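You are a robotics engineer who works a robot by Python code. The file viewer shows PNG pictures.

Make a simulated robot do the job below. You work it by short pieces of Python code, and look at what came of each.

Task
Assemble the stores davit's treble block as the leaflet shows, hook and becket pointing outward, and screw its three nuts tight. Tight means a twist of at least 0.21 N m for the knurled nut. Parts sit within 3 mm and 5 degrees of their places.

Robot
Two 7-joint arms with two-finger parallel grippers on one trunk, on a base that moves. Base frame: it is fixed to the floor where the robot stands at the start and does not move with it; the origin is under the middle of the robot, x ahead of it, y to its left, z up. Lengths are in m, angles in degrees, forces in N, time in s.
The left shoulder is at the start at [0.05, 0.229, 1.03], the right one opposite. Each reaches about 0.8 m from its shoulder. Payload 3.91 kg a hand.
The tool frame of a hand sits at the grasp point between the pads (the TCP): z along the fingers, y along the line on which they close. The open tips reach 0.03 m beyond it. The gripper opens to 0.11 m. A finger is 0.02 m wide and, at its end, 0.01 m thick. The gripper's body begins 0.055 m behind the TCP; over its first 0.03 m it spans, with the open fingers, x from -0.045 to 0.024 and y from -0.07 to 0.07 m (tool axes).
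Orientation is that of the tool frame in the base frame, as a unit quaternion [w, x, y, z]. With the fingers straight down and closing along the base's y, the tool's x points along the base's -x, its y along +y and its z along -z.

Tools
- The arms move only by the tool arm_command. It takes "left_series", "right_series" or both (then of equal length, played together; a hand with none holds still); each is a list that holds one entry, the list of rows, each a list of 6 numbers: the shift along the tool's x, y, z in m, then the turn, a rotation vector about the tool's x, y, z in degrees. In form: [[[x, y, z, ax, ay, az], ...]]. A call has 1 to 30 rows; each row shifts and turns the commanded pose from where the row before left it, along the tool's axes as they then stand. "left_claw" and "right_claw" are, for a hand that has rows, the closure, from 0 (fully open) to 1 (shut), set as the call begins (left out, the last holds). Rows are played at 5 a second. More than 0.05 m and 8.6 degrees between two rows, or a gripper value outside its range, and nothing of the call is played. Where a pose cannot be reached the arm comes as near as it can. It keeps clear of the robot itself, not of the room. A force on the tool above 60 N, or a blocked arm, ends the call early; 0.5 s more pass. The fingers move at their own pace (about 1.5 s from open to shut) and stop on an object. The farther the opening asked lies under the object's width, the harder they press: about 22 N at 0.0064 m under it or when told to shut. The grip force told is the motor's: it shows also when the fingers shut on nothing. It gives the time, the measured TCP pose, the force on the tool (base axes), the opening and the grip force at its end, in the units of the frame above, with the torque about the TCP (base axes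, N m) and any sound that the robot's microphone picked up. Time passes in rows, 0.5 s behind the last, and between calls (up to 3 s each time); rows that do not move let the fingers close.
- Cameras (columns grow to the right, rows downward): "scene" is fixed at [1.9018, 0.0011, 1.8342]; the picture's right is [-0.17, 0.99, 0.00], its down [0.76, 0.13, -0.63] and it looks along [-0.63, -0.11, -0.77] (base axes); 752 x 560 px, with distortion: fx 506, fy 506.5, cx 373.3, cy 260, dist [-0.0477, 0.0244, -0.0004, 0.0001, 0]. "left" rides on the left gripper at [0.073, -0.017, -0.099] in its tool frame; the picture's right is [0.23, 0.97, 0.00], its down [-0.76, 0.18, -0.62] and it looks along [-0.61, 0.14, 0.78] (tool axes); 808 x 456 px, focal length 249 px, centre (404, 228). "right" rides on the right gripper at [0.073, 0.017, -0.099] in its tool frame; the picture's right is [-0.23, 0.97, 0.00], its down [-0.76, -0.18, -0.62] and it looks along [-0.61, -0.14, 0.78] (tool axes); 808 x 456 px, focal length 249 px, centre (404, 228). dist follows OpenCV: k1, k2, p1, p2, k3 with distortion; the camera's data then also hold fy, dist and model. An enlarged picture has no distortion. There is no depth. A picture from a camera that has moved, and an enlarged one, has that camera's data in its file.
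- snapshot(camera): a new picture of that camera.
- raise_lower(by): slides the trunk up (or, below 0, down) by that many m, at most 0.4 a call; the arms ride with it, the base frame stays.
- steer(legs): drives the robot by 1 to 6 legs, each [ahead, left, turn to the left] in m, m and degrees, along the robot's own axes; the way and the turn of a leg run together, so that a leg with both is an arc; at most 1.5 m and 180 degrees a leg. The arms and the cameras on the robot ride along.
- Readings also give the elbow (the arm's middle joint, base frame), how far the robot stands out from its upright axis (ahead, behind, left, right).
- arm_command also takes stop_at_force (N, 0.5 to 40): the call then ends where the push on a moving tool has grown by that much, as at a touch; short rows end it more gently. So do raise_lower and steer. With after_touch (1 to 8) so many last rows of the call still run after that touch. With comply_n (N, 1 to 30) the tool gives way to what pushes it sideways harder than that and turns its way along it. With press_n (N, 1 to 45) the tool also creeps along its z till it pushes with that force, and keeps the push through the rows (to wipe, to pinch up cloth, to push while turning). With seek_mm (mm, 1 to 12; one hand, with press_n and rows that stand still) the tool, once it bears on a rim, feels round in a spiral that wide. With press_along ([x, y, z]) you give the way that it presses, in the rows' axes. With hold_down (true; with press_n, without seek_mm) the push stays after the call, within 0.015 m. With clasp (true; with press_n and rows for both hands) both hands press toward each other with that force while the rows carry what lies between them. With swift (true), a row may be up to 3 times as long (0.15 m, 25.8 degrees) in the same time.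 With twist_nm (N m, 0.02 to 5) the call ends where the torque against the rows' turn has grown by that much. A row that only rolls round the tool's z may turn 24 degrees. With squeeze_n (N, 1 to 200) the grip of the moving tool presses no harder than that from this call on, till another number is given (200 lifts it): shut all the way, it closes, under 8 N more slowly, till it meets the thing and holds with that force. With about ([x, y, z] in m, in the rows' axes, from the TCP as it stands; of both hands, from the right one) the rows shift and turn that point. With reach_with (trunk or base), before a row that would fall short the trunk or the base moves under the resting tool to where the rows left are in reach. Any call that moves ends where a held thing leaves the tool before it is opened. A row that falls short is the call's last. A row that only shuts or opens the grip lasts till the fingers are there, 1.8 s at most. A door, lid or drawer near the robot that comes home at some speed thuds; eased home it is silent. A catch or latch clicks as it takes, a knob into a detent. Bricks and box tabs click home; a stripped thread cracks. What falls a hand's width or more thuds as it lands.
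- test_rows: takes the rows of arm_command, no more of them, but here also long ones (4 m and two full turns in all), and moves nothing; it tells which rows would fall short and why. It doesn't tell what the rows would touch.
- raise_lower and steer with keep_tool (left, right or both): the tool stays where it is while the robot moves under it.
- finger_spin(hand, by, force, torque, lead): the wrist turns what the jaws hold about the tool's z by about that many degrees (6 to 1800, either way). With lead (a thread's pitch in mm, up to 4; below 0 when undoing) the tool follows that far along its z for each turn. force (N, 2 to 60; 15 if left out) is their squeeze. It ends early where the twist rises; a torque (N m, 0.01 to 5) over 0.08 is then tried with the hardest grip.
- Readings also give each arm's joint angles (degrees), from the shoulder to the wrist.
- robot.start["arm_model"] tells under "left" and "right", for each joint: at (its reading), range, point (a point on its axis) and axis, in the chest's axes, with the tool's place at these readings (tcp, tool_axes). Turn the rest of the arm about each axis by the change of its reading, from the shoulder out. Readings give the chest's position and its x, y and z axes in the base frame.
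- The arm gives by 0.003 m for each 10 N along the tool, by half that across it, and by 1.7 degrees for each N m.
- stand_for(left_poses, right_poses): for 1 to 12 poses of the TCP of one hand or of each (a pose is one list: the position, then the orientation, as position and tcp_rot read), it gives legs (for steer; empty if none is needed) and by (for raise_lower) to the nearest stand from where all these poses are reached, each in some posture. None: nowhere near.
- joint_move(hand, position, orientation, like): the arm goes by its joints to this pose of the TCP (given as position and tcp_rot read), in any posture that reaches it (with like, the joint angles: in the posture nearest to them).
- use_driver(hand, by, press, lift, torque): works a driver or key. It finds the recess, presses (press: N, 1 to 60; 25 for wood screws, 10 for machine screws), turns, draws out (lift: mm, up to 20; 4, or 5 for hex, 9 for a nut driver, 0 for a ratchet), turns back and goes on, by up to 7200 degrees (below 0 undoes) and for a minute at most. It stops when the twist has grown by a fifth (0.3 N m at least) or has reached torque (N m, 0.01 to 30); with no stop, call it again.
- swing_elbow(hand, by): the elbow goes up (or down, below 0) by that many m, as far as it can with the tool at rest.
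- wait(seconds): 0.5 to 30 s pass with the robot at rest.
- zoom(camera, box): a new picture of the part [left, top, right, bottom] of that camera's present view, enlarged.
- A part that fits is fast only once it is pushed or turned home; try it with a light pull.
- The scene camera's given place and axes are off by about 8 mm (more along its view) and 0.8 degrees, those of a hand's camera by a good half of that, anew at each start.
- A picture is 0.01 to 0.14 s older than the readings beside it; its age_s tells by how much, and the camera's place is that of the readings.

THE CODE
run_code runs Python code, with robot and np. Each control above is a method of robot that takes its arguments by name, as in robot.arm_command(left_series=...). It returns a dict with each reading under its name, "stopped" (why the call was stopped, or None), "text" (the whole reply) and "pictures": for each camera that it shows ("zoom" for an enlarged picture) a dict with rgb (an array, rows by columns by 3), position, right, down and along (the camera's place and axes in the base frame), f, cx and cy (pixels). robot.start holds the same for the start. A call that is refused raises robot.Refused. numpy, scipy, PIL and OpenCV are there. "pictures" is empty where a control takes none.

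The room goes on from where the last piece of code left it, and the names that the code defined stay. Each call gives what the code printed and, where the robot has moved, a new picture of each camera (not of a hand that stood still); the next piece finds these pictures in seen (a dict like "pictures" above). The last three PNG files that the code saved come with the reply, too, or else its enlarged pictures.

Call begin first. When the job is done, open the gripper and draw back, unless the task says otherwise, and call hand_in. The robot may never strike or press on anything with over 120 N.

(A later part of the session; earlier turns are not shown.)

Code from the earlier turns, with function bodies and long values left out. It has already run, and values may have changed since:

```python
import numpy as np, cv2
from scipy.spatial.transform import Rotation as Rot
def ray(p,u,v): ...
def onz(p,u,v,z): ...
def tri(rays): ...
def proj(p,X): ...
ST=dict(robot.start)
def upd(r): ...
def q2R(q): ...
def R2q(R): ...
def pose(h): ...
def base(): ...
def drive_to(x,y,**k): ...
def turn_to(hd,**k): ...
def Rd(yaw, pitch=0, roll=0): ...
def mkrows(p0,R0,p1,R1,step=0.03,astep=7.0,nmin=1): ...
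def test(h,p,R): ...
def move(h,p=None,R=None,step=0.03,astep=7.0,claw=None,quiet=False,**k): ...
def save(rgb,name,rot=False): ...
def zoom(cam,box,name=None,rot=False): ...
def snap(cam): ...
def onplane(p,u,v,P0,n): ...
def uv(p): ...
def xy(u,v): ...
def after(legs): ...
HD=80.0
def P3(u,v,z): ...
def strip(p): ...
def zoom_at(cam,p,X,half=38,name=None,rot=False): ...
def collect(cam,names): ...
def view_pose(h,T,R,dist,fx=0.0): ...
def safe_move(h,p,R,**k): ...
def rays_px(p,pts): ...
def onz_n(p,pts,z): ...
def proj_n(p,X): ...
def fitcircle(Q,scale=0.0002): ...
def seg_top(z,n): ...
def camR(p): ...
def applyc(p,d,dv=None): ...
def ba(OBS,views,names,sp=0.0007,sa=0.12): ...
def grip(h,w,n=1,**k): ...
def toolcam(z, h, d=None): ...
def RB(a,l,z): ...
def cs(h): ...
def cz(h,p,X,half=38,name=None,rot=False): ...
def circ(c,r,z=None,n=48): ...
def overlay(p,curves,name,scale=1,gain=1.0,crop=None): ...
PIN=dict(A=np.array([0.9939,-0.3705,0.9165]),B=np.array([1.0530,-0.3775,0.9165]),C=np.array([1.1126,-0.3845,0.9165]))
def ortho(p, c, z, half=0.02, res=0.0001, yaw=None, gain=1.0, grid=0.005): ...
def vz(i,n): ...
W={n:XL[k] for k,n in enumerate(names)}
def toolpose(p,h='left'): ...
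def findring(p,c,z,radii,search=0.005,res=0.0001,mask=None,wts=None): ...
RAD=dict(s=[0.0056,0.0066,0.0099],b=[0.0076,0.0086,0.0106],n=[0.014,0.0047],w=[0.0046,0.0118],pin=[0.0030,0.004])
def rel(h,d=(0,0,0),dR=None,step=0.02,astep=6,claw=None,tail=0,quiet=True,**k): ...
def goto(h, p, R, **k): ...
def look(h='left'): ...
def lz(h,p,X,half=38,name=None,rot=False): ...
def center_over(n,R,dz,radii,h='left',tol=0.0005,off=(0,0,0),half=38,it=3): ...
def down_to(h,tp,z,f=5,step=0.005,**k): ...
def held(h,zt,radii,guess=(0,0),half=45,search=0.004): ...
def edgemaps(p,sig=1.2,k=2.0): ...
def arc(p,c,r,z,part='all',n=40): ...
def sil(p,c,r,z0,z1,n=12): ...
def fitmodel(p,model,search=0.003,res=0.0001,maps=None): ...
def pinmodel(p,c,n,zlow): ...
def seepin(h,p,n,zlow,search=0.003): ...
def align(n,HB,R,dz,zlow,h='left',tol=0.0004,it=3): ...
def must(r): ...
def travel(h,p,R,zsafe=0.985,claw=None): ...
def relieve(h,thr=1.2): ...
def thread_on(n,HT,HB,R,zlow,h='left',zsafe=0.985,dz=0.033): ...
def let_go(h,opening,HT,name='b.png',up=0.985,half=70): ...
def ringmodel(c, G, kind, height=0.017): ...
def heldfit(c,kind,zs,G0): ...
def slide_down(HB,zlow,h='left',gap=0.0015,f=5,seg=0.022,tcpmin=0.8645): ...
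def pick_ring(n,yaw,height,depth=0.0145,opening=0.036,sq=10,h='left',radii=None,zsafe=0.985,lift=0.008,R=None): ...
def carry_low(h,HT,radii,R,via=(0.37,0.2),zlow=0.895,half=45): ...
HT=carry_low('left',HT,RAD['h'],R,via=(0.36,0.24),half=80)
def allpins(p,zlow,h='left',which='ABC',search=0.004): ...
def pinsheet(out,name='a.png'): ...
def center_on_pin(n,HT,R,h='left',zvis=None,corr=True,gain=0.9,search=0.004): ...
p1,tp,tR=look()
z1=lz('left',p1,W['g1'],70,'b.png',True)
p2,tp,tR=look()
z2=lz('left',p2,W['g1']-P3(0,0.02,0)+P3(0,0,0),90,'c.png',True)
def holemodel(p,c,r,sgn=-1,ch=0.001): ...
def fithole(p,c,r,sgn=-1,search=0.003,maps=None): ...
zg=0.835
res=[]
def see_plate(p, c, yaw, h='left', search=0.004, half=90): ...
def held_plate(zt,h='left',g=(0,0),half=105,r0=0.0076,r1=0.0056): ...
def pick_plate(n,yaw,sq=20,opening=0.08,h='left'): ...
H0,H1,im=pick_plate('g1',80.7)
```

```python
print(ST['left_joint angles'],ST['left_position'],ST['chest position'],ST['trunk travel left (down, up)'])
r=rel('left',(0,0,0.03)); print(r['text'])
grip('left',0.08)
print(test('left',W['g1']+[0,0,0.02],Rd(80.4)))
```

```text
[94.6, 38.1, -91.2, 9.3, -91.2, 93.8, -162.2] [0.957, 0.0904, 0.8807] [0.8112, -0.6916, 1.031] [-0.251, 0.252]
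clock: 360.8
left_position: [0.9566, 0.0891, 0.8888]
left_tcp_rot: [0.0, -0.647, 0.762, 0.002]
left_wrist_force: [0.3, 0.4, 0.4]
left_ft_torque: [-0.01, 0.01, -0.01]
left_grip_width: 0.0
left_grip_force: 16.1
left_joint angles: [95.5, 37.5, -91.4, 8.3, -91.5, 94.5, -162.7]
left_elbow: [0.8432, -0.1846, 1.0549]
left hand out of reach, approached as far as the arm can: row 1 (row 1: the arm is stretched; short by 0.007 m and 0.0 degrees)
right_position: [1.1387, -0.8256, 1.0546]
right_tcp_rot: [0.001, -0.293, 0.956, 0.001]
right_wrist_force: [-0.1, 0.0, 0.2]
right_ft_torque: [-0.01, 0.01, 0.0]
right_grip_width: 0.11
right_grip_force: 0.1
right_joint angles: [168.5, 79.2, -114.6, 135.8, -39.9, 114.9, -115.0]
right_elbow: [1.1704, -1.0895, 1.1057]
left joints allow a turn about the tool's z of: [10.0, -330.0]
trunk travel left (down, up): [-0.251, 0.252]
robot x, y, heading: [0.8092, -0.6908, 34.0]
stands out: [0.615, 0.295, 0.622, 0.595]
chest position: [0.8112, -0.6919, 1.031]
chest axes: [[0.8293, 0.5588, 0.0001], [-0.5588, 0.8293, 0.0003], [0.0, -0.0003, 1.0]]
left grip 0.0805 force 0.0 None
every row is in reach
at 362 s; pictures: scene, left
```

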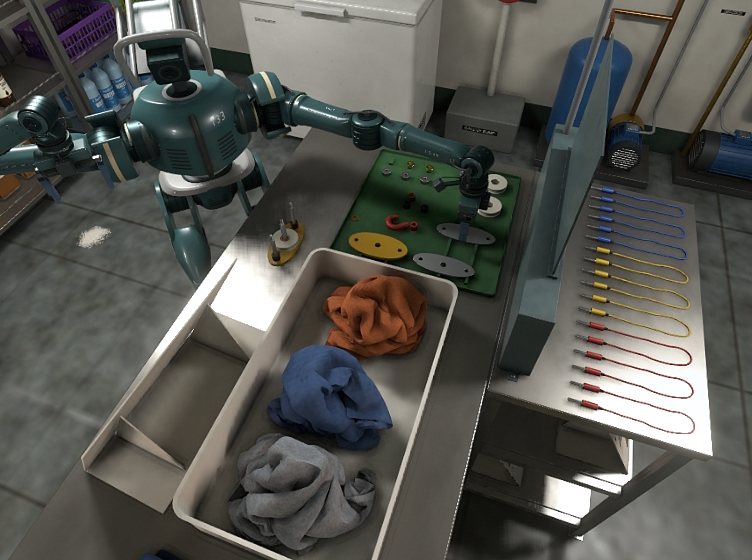

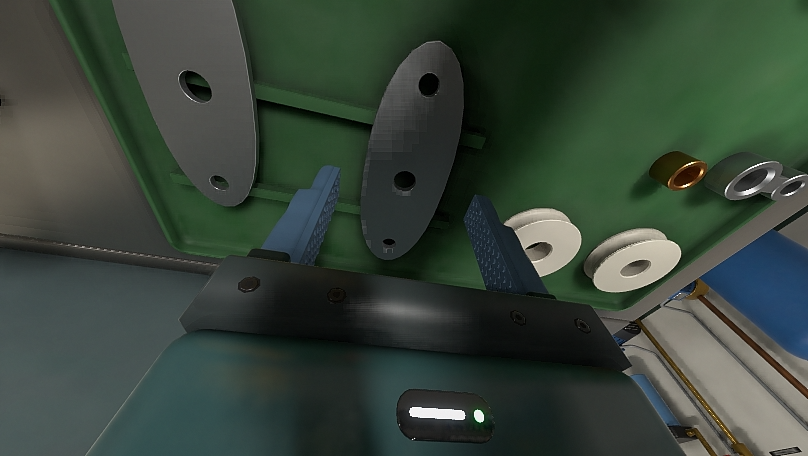

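```python
def upd(r):
    t=r.get('text','')
    for ln in t.split('\n'):
        if 'out of reach' in ln or 'cut short' in ln or ln.startswith('heard') or 'bump' in ln:
            print('!!',ln[:250])
            if 'out of reach' in ln and not r['stopped']: r['stopped']=ln[:120]
    for k,v in r.items():
        if k!='pictures': ST[k]=v
    return r
must(safe_move('left',P3(0.30,0.50,0.925),Rd(HD+15)))
r=turn_to(16,keep_tool='left'); print(uv(base()),uv(ST['left_position']),ST['left_joint angles'],ST['chest position'])
zs=zoom('scene',[100,60,330,290],'b.png')
```

```text
left at [0.903  0.0089 0.9281] err mm [0.7 0.6 3.1] ang 0.4 F [-0.1, -0.1, 0.7] w 0.0805 stop: None
turn [ 0.8117 -0.6895 16.    ] None
[ 0.332  -0.2029] [0.2979 0.5023] [102.3, 99.5, -82.7, 81.4, -95.1, 108.8, -120.1] [0.8112, -0.6928, 1.0261]
at 367 s; pictures: scene, right, left, b.png
```

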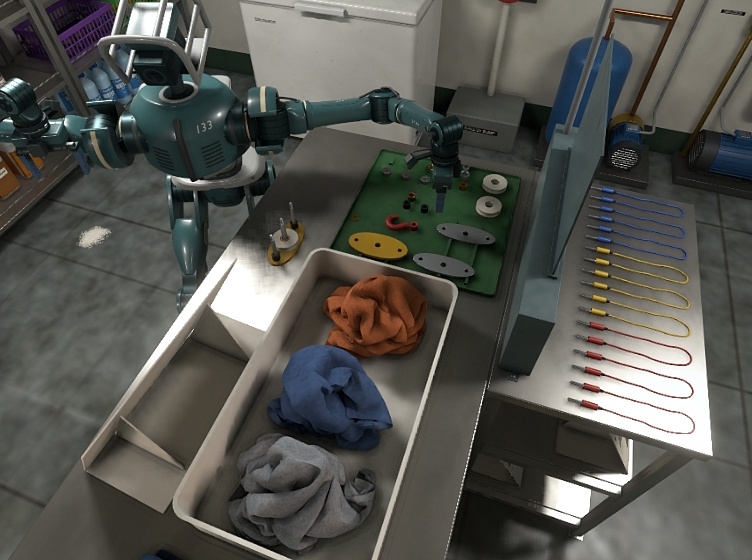

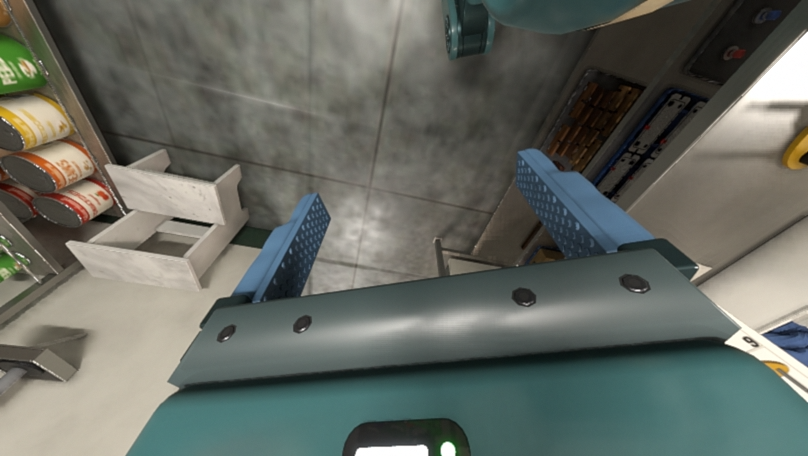

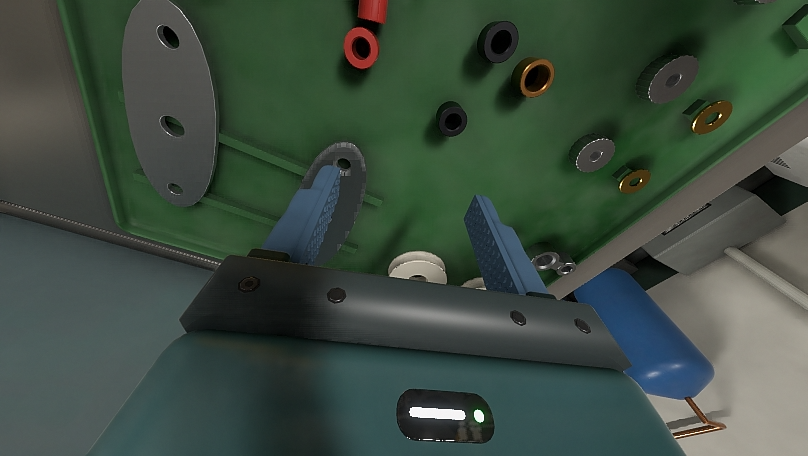

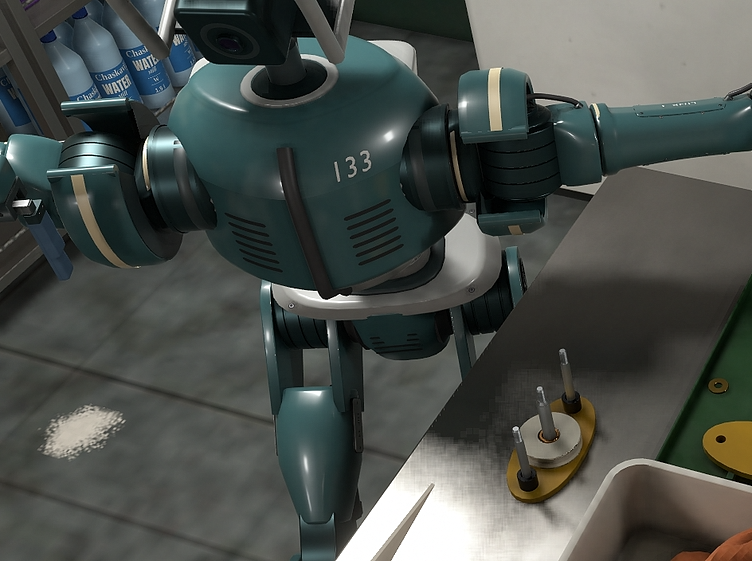

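```python
must(safe_move('left',W['g1']+[0,0,0.058],Rd(80.4))); print(ST['left_joint angles'])
def pick_plate(n,yaw,sq=20,h='left'):
    for dz in (0.045,0.03):
        p,tp,tR=look(h); X,yaw,z=see_plate(p,W[n],yaw,h); W[n]=X; R=Rd(yaw)
        must(rel(h,X+[0,0,dz]-tp,R*tR.inv(),step=0.005,stop_at_force=4))
    p,tp,tR=look(h); X,yaw,z=see_plate(p,W[n],yaw,h,half=105); d=X-tp; print('off',d*1000)
    must(rel(h,(d[0],d[1],0),Rd(yaw)*tR.inv()))
    must(down_to(h,tp,0.856,f=3,step=0.002))
    if pose(h)[0][2]>0.859: raise Exception('not down')
    grip(h,0.0,n=7,squeeze_n=sq)
    p,tp0,tR0=look(h); zt=tp0[2]-W[n][2]
    held_plate(zt,h); F0_=np.array(ST[h+'_mean force'])
    must(rel(h,(0,0,0.008),step=0.004)); upd(robot.wait(seconds=2.5)); print('weight',np.array(ST[h+'_mean force']),F0_,ST[h+'_grip_width'])
    return held_plate(zt,h)
H0,H1,im=pick_plate('g1',80.4); save(im,'a.png')
```

```text
left at [0.9578 0.0912 0.8944] err mm [ 0.2 -1.7  0.4] ang 0.4 F [1.2, 0.0, 1.2] w 0.0805 stop: None
[97.2, 79.9, -85.0, 46.6, -97.3, 100.0, -149.5]
plate [957.8  93.3 836. ] yaw 80.37 dist 59.80 scores 0.83 0.76
plate [957.3  92.1 836. ] yaw 80.38 dist 60.10 scores 0.83 0.79
plate [957.3  93.7 836. ] yaw 80.14 dist 60.86 scores 0.81 0.77
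off [ -0.4746  -0.1131 -30.1066]
left at [0.9565, 0.0933, 0.8571] F [0.3, -0.4, 0.4] None w 0.0805 stop: None
left grip 0.0574 force 21.9 None
held plate [-0.   -0.   20.61] [60.5  -0.5  20.61] dist 60.50 ang -0.47 scores 0.82 0.76
weight [-0.11  0.02 -2.62] [ 0.1  -0.02  0.45] 0.0574
held plate [-0.   -0.   20.61] [60.5  -0.5  20.61] dist 60.50 ang -0.47 scores 0.82 0.77
at 381 s; pictures: scene, left, a.png
```

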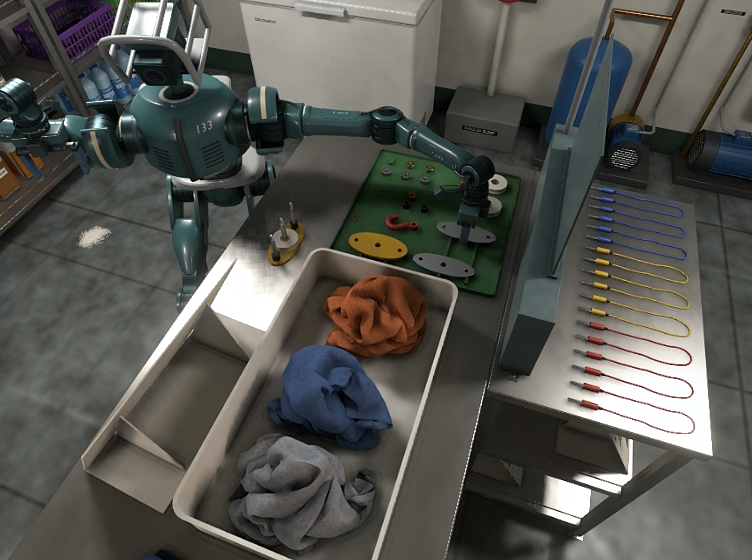

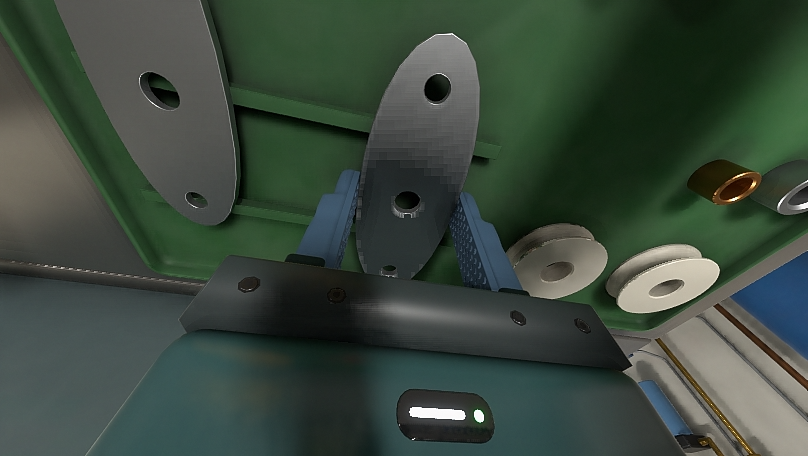

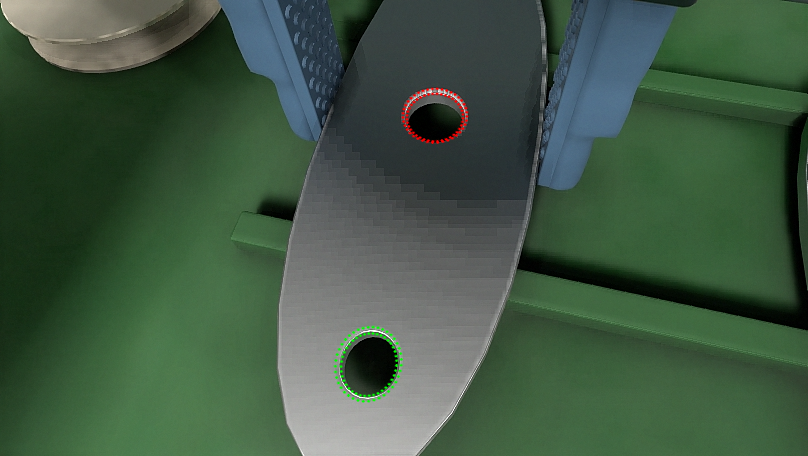

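```python
zt=0.020
must(rel('left',(0,0,0.028),step=0.01))
must(safe_move('left',P3(0.35,0.42,0.895),Rd(HD+20),step=0.02,astep=5))
must(safe_move('left',P3(0.33,0.27,0.895),Rd(173.2),step=0.02,astep=5))
H0,H1,im=held_plate(zt)
must(rel('left',(0,0,0.075),step=0.015))
vB=uv(PIN['B'])
must(safe_move('left',P3(vB[0]-0.01,vB[1]+0.085,0.975),Rd(173.2),step=0.02))
p,tp,tR=look(); out=allpins(p,0.85); pinsheet(out); print(ST['left_joint angles'])
```

```text
left at [ 0.9377 -0.0814  0.8939] err mm [ 0.1 -2.2 -1.1] ang 0.4 F [0.1, 0.0, -3.5] w 0.0574 stop: None
left at [ 0.8902 -0.2212  0.8965] err mm [-1.7  2.2  1.5] ang 0.2 F [-1.3, 0.1, -3.1] w 0.0574 stop: None
held plate [ 0.8  0.2 20. ] [60.4 -0.7 20. ] dist 59.61 ang -0.87 scores 0.57 0.71
left at [ 1.0544 -0.2947  0.9763] err mm [-4.   0.2  1.3] ang 0.3 F [-0.4, -0.7, -3.1] w 0.0574 stop: None
A (np.float64(484.0), np.float64(244.0)) [ 2.5 -2.7  0. ] score 0.16
B (np.float64(522.0), np.float64(186.0)) [-1.6 -0.3  0. ] score 0.64
C (np.float64(575.0), np.float64(99.0)) [-0.7 -0.8  0. ] score 0.66
[82.3, 71.3, -54.2, 121.8, -76.4, 115.2, 29.9]
at 392 s; pictures: scene, left, a.png
```

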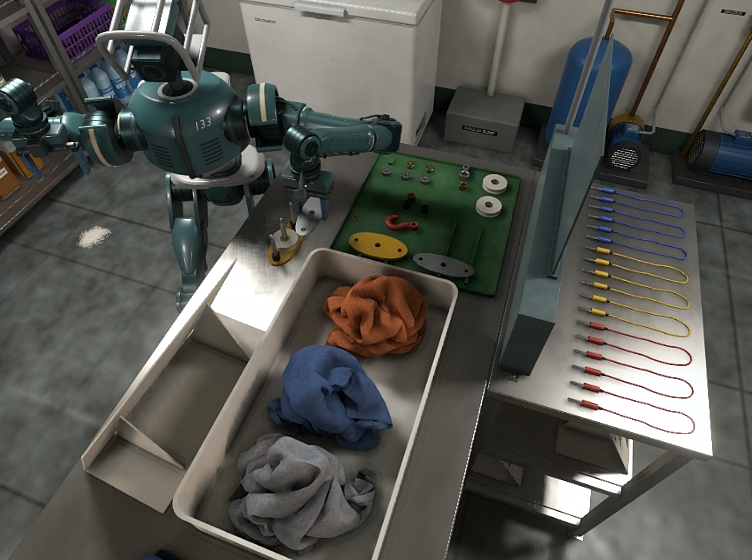

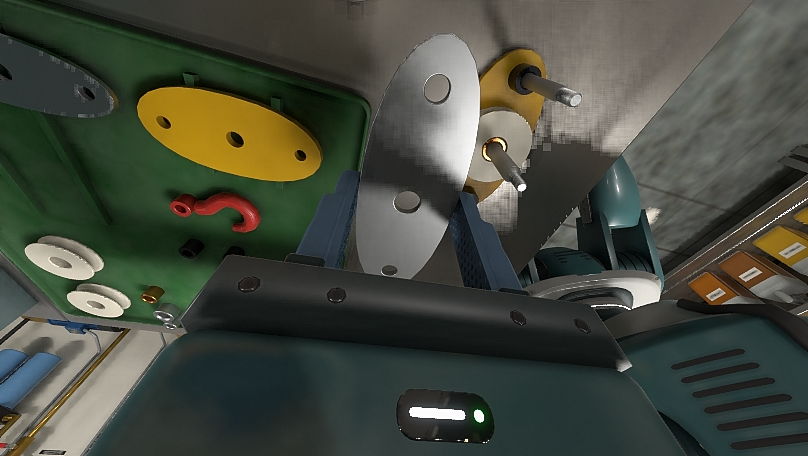

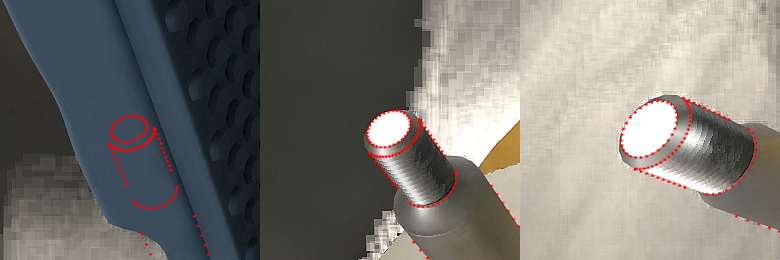

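```python
def set_pins(B,C):
    e=(C-B)/np.linalg.norm(C-B); m=0.5*(B+C); PIN['B']=m-0.03*e; PIN['C']=m+0.03*e; PIN['A']=m-0.09*e
    y=np.degrees(np.arctan2(e[1],e[0])); print('base yaw %.2f'%y,'BC %.2f'%(np.linalg.norm(C-B)*1000),PIN['B']); return y
by=set_pins(out['B'][0],out['C'][0])
H0,H1,im=held_plate(zt)
def plate_R(by,H0,H1):
    d=H1-H0; a=np.degrees(np.arctan2(d[1],d[0])); return Rd(by+180+a)
R=plate_R(by,H0,H1); print('check',R.apply(H1-H0),PIN['C']-PIN['B'])
Hm=0.5*(H0+H1)
tgt=0.5*(PIN['B']+PIN['C'])-R.apply(Hm)
must(safe_move('left',tgt+[0,0,0.03],R,step=0.015))
must(goto('left',tgt+[0,0,0.011],R,step=0.005,stop_at_force=3))
p,tp,tR=look(); print((tgt-tp)*1000,ST['left_joint angles'],np.degrees((tR*R.inv()).as_rotvec()))
z=lz('left',p,PIN['C'],45)
d,s,Xm=fitmodel(z,[arc(z,PIN['C'],0.003,PIN['C'][2]),arc(z,PIN['C'],0.004,PIN['C'][2]-0.001)],0.004); print(d,s,(PIN['C']+d-(tp+tR.apply(H1)))*1000)
overlay(z,[Xm],'a.png')
```

```text
base yaw -8.08 BC 60.15 [ 1.052  -0.3807  0.9165]
held plate [ 0.6  0.2 20. ] [60.2 -0.9 20. ] dist 59.61 ang -1.06 scores 0.62 0.60
check [ 0.059  -0.0084  0.    ] [ 0.0594 -0.0084  0.    ]
left at [ 1.0549 -0.3801  0.9673] err mm [3.3 0.3 0.8] ang 0.4 F [0.3, 1.1, -2.8] w 0.0574 stop: None
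[-0.9316  2.101  -7.7593] [95.4, 63.0, -72.0, 131.2, -72.5, 105.5, 45.6] [ 0.0758  0.3643 -0.1733]
[ 0.0006 -0.0003  0.    ] 0.5858602467870563 [ 0.0163  1.9268 -7.3694]
at 397 s; pictures: scene, left, a.png
```

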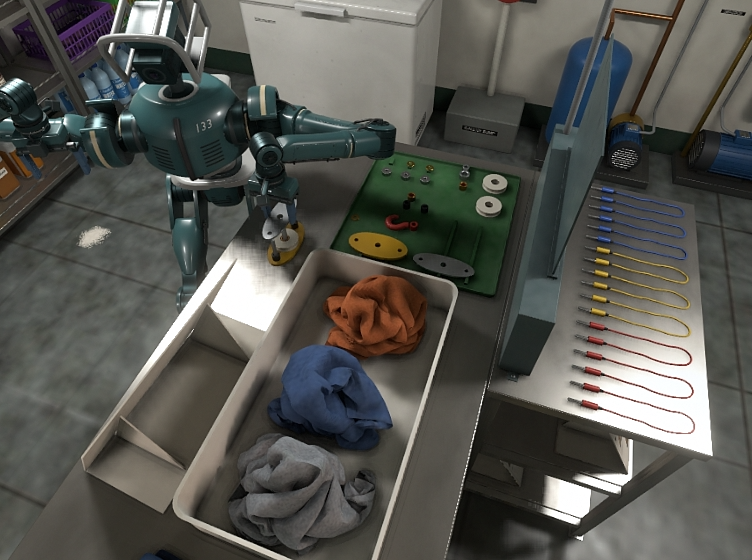

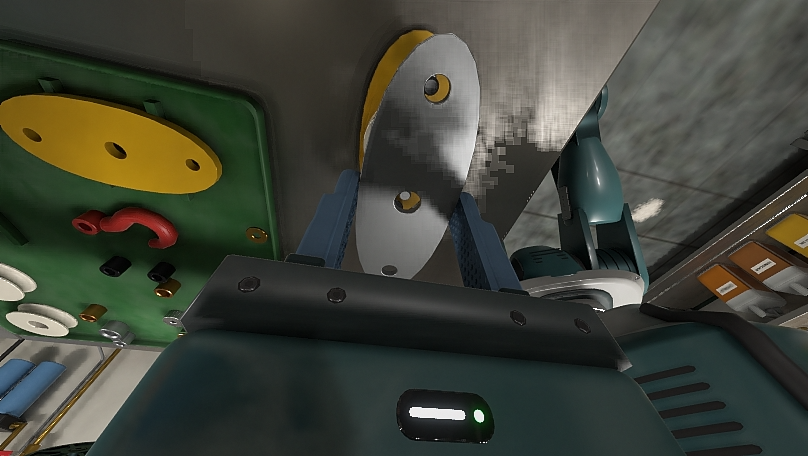

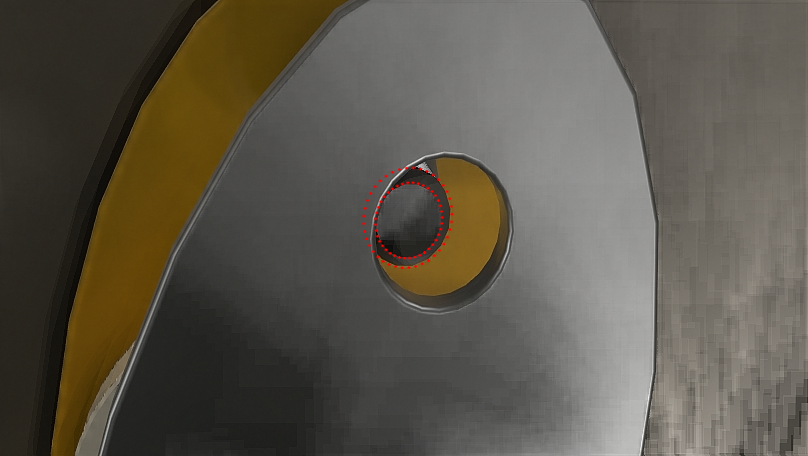

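```python
def pintop(h,p,n,search=0.003,full=None):
    z=lz(h,p,PIN[n],45); c=PIN[n]
    m=[arc(z,c,0.003,c[2]),arc(z,c,0.004,c[2]-0.001,'near')] if full is None else pinmodel(z,c,n,full)
    d,s,Xm=fitmodel(z,m,search); return c+d,s,z,Xm
def plate_servo(H0,H1,h='left',corr=True,full=None,gain=0.9):
    p,tp,tR=look(h); out={n:pintop(h,p,n,full=full) for n in 'BC'}
    dB=out['B'][0]-(tp+tR.apply(H0)); dC=out['C'][0]-(tp+tR.apply(H1))
    e=(PIN['C']-PIN['B'])/0.06; nrm=np.array([-e[1],e[0],0])
    dyaw=((dC-dB)@nrm)/0.06
    d=nrm*(dB@nrm)+e*(0.3*(dB@e)+0.7*(dC@e))
    tilt=(Rd(0)*(Rot.from_euler('z',0)*tR).inv()); zz=tR.apply([0,0,1]); tv=np.cross(zz,[0,0,-1])
    print('dB',(dB*1000).round(2),'dC',(dC*1000).round(2),'yaw %.2f'%np.degrees(dyaw),'tilt',np.degrees(tv).round(2),'scores %.2f %.2f'%(out['B'][1],out['C'][1]),ST[h+'_mean force'])
    if min(out['B'][1],out['C'][1])<0.3: pinsheet(out); raise Exception('weak fit')
    set_pins(out['B'][0],out['C'][0])
    if corr: must(rel(h,d*gain,Rot.from_rotvec(np.array([0,0,dyaw*gain])+tv*0.8)))
    return tp,tR,out
tp,tR,out=plate_servo(H0,H1)
tp,tR,out=plate_servo(H0,H1)
must(rel('left',(0,0,PIN['B'][2]-0.008-(tp+tR.apply(H0))[2]),step=0.002,stop_at_force=3,quiet=False))
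tp,tR,out=plate_servo(H0,H1); pinsheet(out)
```

```text
dB [ 0.09  2.17 -7.48] dC [-0.09  2.53 -7.06] yaw 0.31 tilt [-0.08 -0.4  -0.  ] scores 0.72 0.44 [-0.19, -0.29, -2.45]
base yaw -7.97 BC 59.38 [ 1.0528 -0.3808  0.9165]
dB [-0.1   0.03 -8.48] dC [-0.13 -0.21 -8.81] yaw -0.23 tilt [0.29 0.29 0.  ] scores 0.67 0.74 [-0.05, -0.18, -2.11]
base yaw -8.11 BC 59.62 [ 1.0531 -0.3798  0.9165]
left at [1.0515, -0.3791, 0.9287] F [-0.5, -0.3, -2.5] None w 0.0574 stop: None
dB [0.73 0.24 7.94] dC [0.64 0.49 7.8 ] yaw 0.22 tilt [-0.21  0.16  0.  ] scores 0.57 0.71 [-0.19, -0.12, -2.82]
base yaw -8.09 BC 59.49 [ 1.0524 -0.3794  0.9165]
at 402 s; pictures: scene, left, a.png
```

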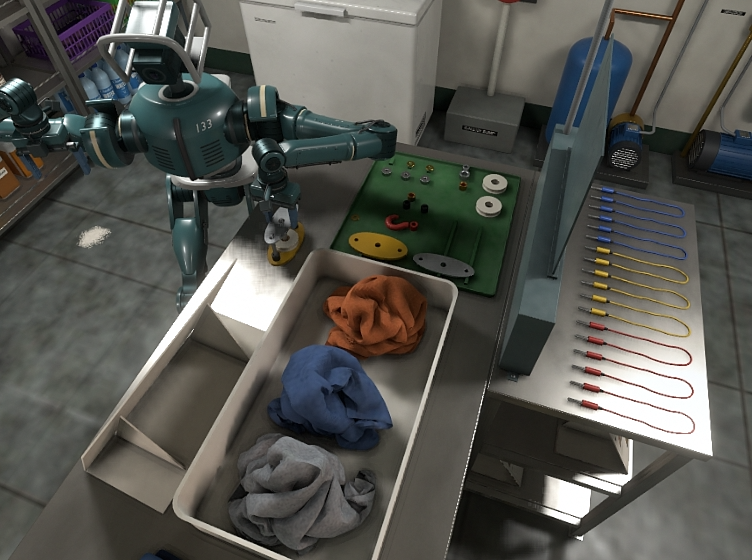

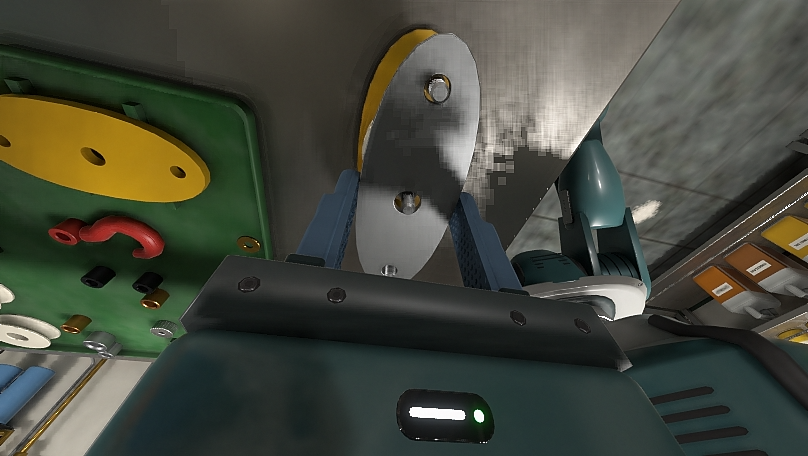

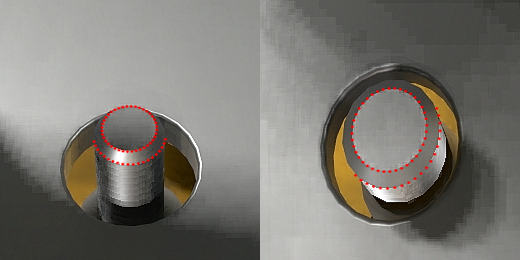

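```python
HB=H0+[0,0,0.004]
ok=slide_down(HB,0.846,seg=0.016,tcpmin=0.8758)
p,tp,tR=look(); print(ok,tp,tp+tR.apply(HB),ST['left_mean force'])
zs=zoom('scene',[255,210,320,275],'b.png')
```

```text
left at [1.0527, -0.3788, 0.9128] F [-0.3, 0.4, -2.7] [0.23, -0.53, -2.99] w 0.0574 stop: None
left at [1.0532, -0.3797, 0.8952] F [0.7, -0.9, -2.9] [-0.01, -0.09, -2.46] w 0.0574 stop: None
left at [1.0511, -0.3804, 0.877] F [0.2, 0.5, -2.1] [0.31, 1.09, -2.49] w 0.0574 stop: None
True [ 1.0516 -0.3808  0.8763] [ 1.0521 -0.3811  0.8523] [-0.03, 0.31, -2.74]
at 409 s; pictures: scene, left, b.png
```

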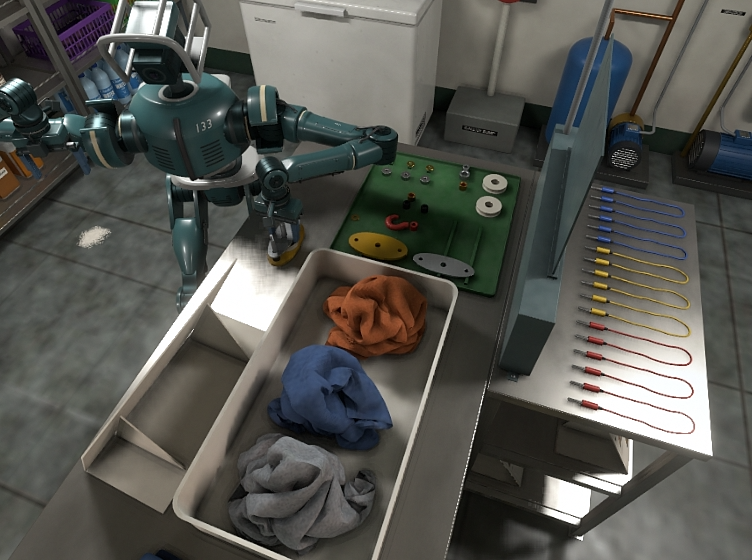

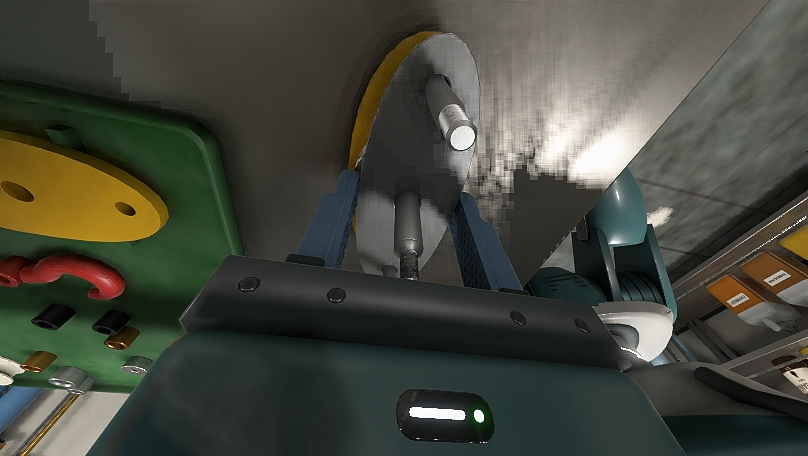

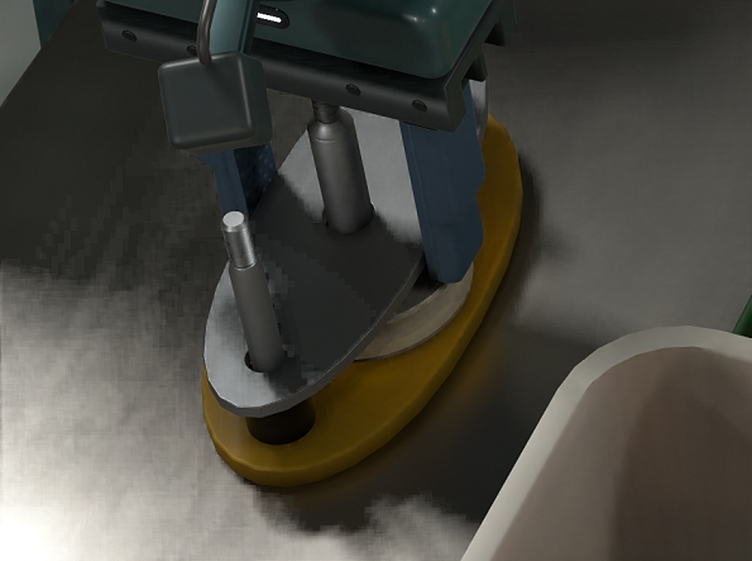

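```python
grip('left',0.075)
must(rel('left',(0,0,0.095),step=0.02,stop_at_force=8))
zs=zoom('scene',[255,210,320,275],'a.png')
must(safe_move('left',P3(0.38,0.33,0.96),Rd(173)))
print(test('left',W['bk']+[0.015,0,0.06],Rd(170)))
must(safe_move('left',P3(0.10,0.536,0.91),Rd(170)))
p,tp,tR=look(); z=lz('left',p,P3(0.09,0.536,0.835),45,'b.png',True); print(ST['left_joint angles'])
save(ortho(z,P3(0.09,0.536,0),0.8415,(0.05,0.035),0.00015),'c.png')
```

```text
left grip 0.0744 force 0.1 None
left at [ 0.9509 -0.1702  0.9588] err mm [-0.6  2.8 -1.2] ang 0.3 F [0.4, 0.4, 0.0] w 0.0744 stop: None
every row is in reach
left at [0.7077 0.0713 0.9126] err mm [-3.9 -7.2  2.6] ang 0.8 F [1.1, -0.5, -0.5] w 0.0744 stop: None
[70.6, 115.6, -70.6, 62.3, -83.3, 95.2, -77.5]
at 420 s; pictures: scene, left, a.png, b.png, c.png
```

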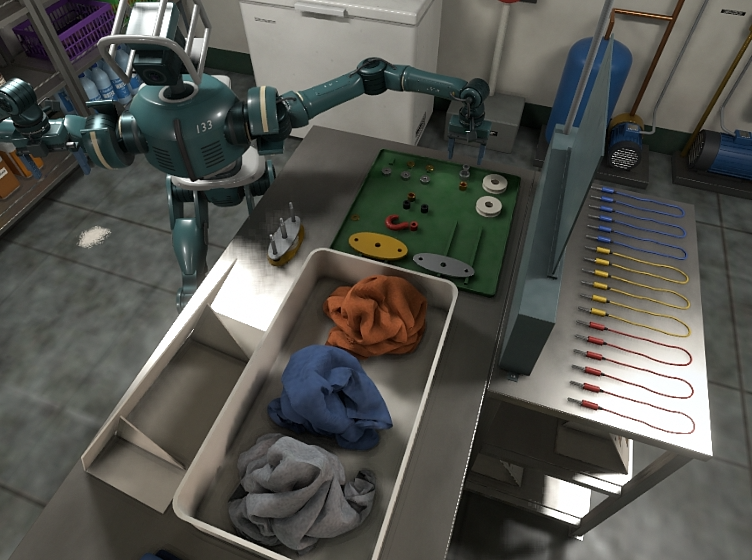

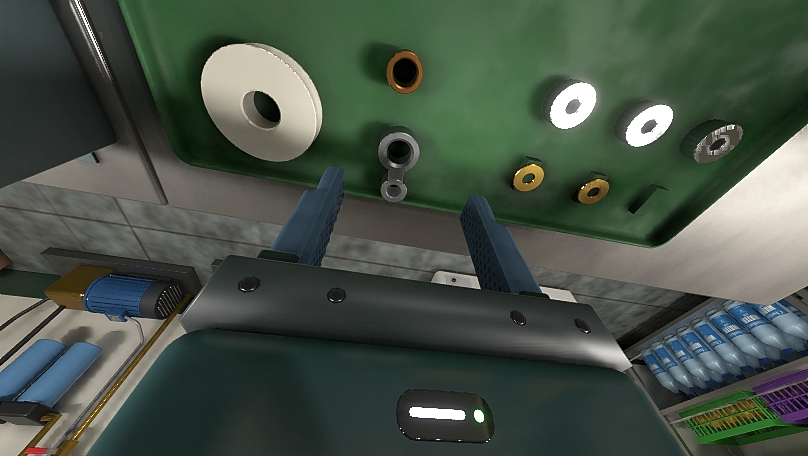

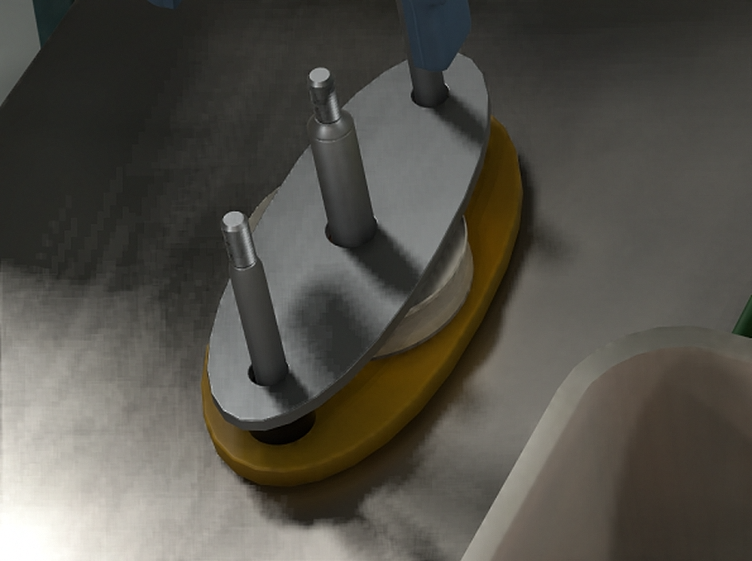

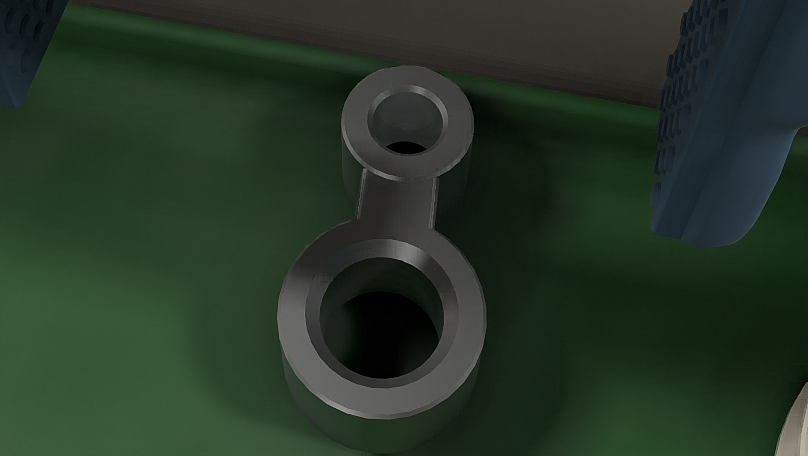

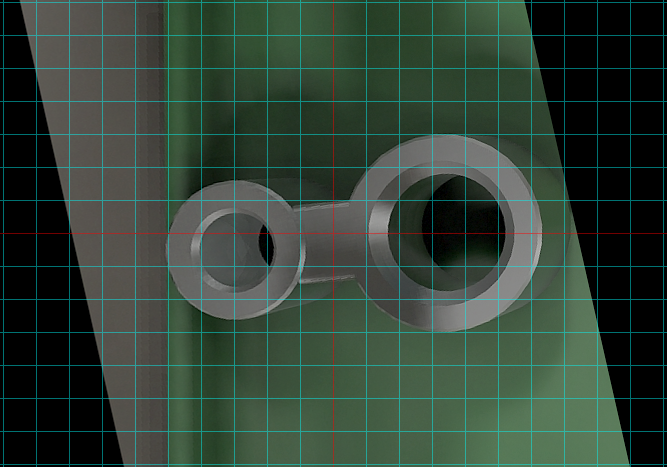

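```python
RAD['k']=[0.009,0.011,0.0145]
W['bks']=P3(0.0753,0.5336,0.8415); W['kb']=P3(0.1065,0.536,0.8415)
for y in (260,354.4):
    must(safe_move('left',W['kb']+[0,0,0.07],Rd(y),claw=1-0.044/0.11)); print(ST['left_joint angles'])
def see_becket(p,h='left'):
    z=lz(h,p,0.5*(W['kb']+W['bks']),55)
    Xb,s0=findring(z,W['kb'],W['kb'][2],RAD['k']); Xs,s1=findring(z,W['bks']+Xb-W['kb'],W['kb'][2],RAD['s'],0.004)
    d=Xb-Xs; y=np.degrees(np.arctan2(d[1],d[0]))%360; print('becket',Xb*1000,Xs*1000,'yaw %.2f dist %.2f scores %.2f %.2f'%(y,np.linalg.norm(d)*1000,s0,s1))
    W['kb'],W['bks']=Xb,Xs; return y,z
for dz in (0.046,0.035):
    p,tp,tR=look(); y,z=see_becket(p); R=Rd(y)
    must(rel('left',W['kb']+[0,0,dz]-tp,R*tR.inv(),step=0.005,stop_at_force=4))
p,tp,tR=look(); y,z=see_becket(p); print((W['kb']-tp)*1000)
overlay(z,[circ(W['kb'],.011),circ(W['bks'],.0066)],'a.png')
```

```text
left at [0.7198 0.0802 0.9097] err mm [ 1.8  2.8 -1.8] ang 0.6 F [0.3, -0.3, -0.2] w 0.0436 stop: None
[68.4, 113.3, -70.2, 60.2, -82.6, 93.9, 13.0]
left at [0.718  0.0781 0.9119] err mm [0.  0.7 0.4] ang 0.2 F [0.9, 0.2, 0.5] w 0.0436 stop: None
[65.0, 114.3, -68.9, 60.6, -80.6, 93.4, 106.7]
becket [717.3574  78.6634 841.5   ] [687.3147  81.6177 841.5   ] yaw 354.38 dist 30.19 scores 0.49 0.58
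becket [716.3574  77.7634 841.5   ] [686.3147  80.6177 841.5   ] yaw 354.57 dist 30.18 scores 0.53 0.60
becket [716.1574  78.0634 841.5   ] [686.1147  81.0177 841.5   ] yaw 354.38 dist 30.19 scores 0.46 0.57
[  0.6852  -0.3274 -35.3229]
at 430 s; pictures: scene, left, a.png
```

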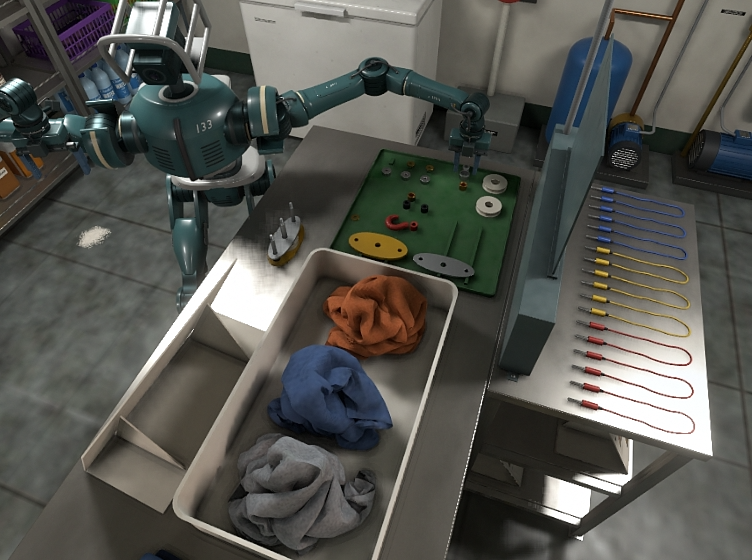

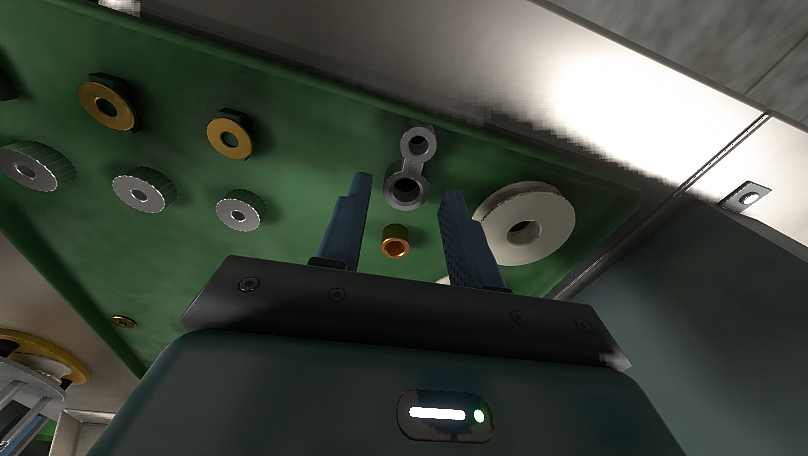

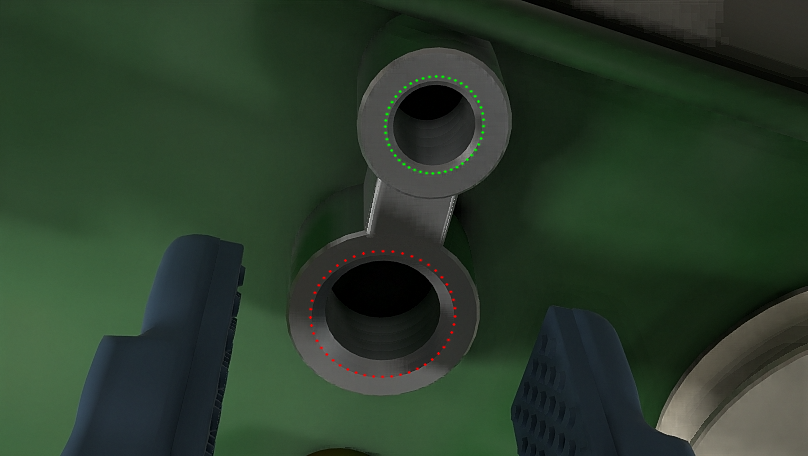

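```python
c=W['bks']; mp=edgemaps(z)
for nm,m in dict(top=[arc(z,c,.0066,c[2]),arc(z,c,.0100,c[2])],bore=[arc(z,c,.0056,c[2]-.017,'far')],out=[arc(z,c,.0105,c[2]-.0175,'near')]).items():
    d,s,Xm=fitmodel(z,m,0.003,0.0001,mp); print('collar',nm,d*1000,round(s,2))
cam1=np.array([0.7077,0.0713,0.9126])+Rd(170).apply(toolcam({},'left')['position'])
for nm,a,b in (('collar',P3(0.0753,0.5336,0.8415),W['bks']),('ring',P3(0.1065,0.536,0.8415),W['kb'])):
    print(nm,tri([(cam1,(a-cam1)/np.linalg.norm(a-cam1)),(z['position'],(b-z['position'])/np.linalg.norm(b-z['position']))]))
save(ortho(z,0.5*(W['kb']+W['bks']),0.8415,(0.025,0.04),0.0001,yaw=354.4,gain=1.8),'a.png')
zs=zoom('scene',[440,155,490,195],'b.png')
```

```text
collar top [-0.  -0.2  0. ] 0.5
collar bore [0.1 0.1 0. ] 0.57
collar out [0.4 0.1 0. ] 0.45
collar (array([0.6864, 0.0808, 0.8408]), [0.00033497630806877287, 0.0003349763080688152])
ring (array([0.7172, 0.0778, 0.8398]), [0.00043753014384319977, 0.0004375301438431727])
at 430 s; pictures: a.png, b.png
```

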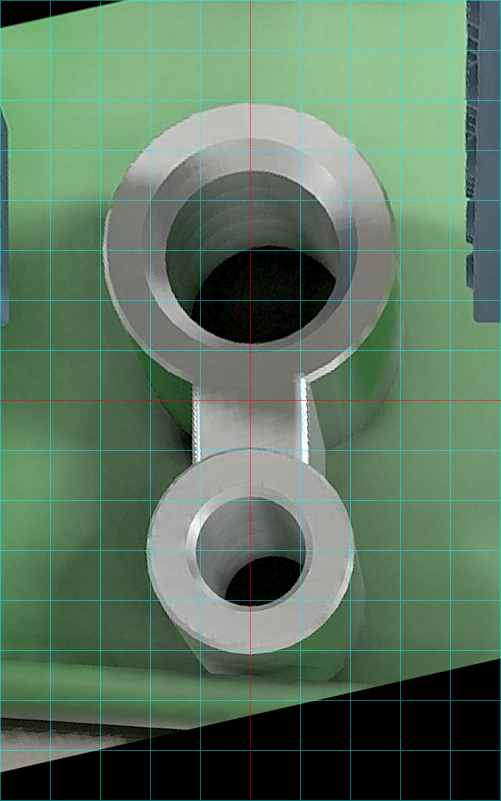

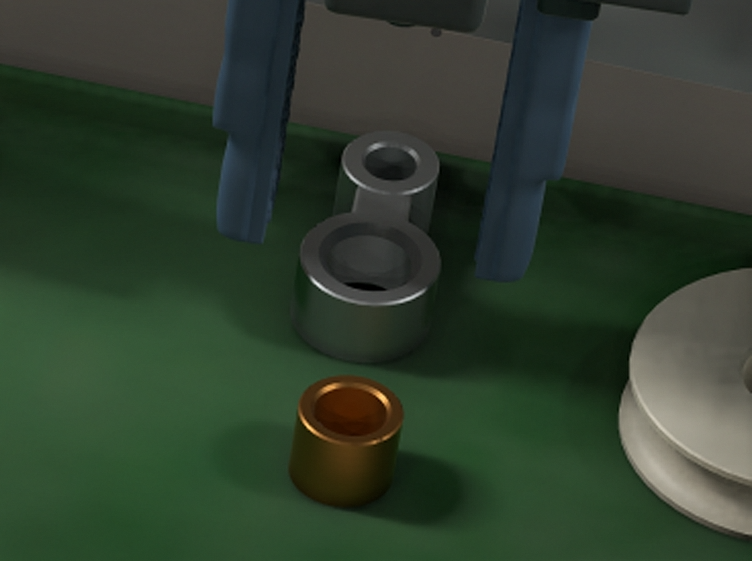

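```python
W['bks'][2]=0.8412
d=W['kb']-tp; must(rel('left',(d[0],d[1],0)))
must(down_to('left',tp,0.8552,f=3,step=0.002))
grip('left',0.0,n=6,squeeze_n=15)
p,tp0,tR0=look(); zt=tp0[2]-W['bks'][2]
def held_collar(zt,guess,h='left',half=60,search=0.004):
    HT,c=held(h,zt,RAD['s'],guess=guess,half=half,search=search)
    d,s,Xm=fitmodel(c,[arc(c,HT,.0056,zt+.017,'far')],0.002); print('  bore bottom offset',(d*1000).round(1),round(s,2))
    return HT,d,c,Xm
HT,dB,c,Xm=held_collar(zt,(0.031,0))
must(rel('left',(0,0,0.008),step=0.004)); upd(robot.wait(seconds=2.5)); print(ST['left_mean force'],ST['left_grip_width'])
HT,dB,c,Xm=held_collar(zt,(0.031,0))
HK,s=findring(c,[0,0,zt+0.0015],zt+0.0015,RAD['k']); print(HK*1000,s)
save(overlay(c,[circ(HT,.0066),Xm,circ(HK,.011)],None,1,1.6)[::-1,::-1],'a.png')
```

```text
left at [0.7167, 0.0772, 0.8553] F [0.4, -0.1, 0.9] None w 0.0436 stop: None
left grip 0.0284 force 13.4 None
held [31.2   0.   14.12] score 0.55
  bore bottom offset [-0.1  0.1  0. ] 0.52
[0.26, 0.18, -1.07] 0.0284
held [31.3  -0.2  14.12] score 0.50
  bore bottom offset [0.  0.2 0. ] 0.45
[-0.3     0.     15.6182] 0.3290177053138524
at 440 s; pictures: scene, left, a.png
```

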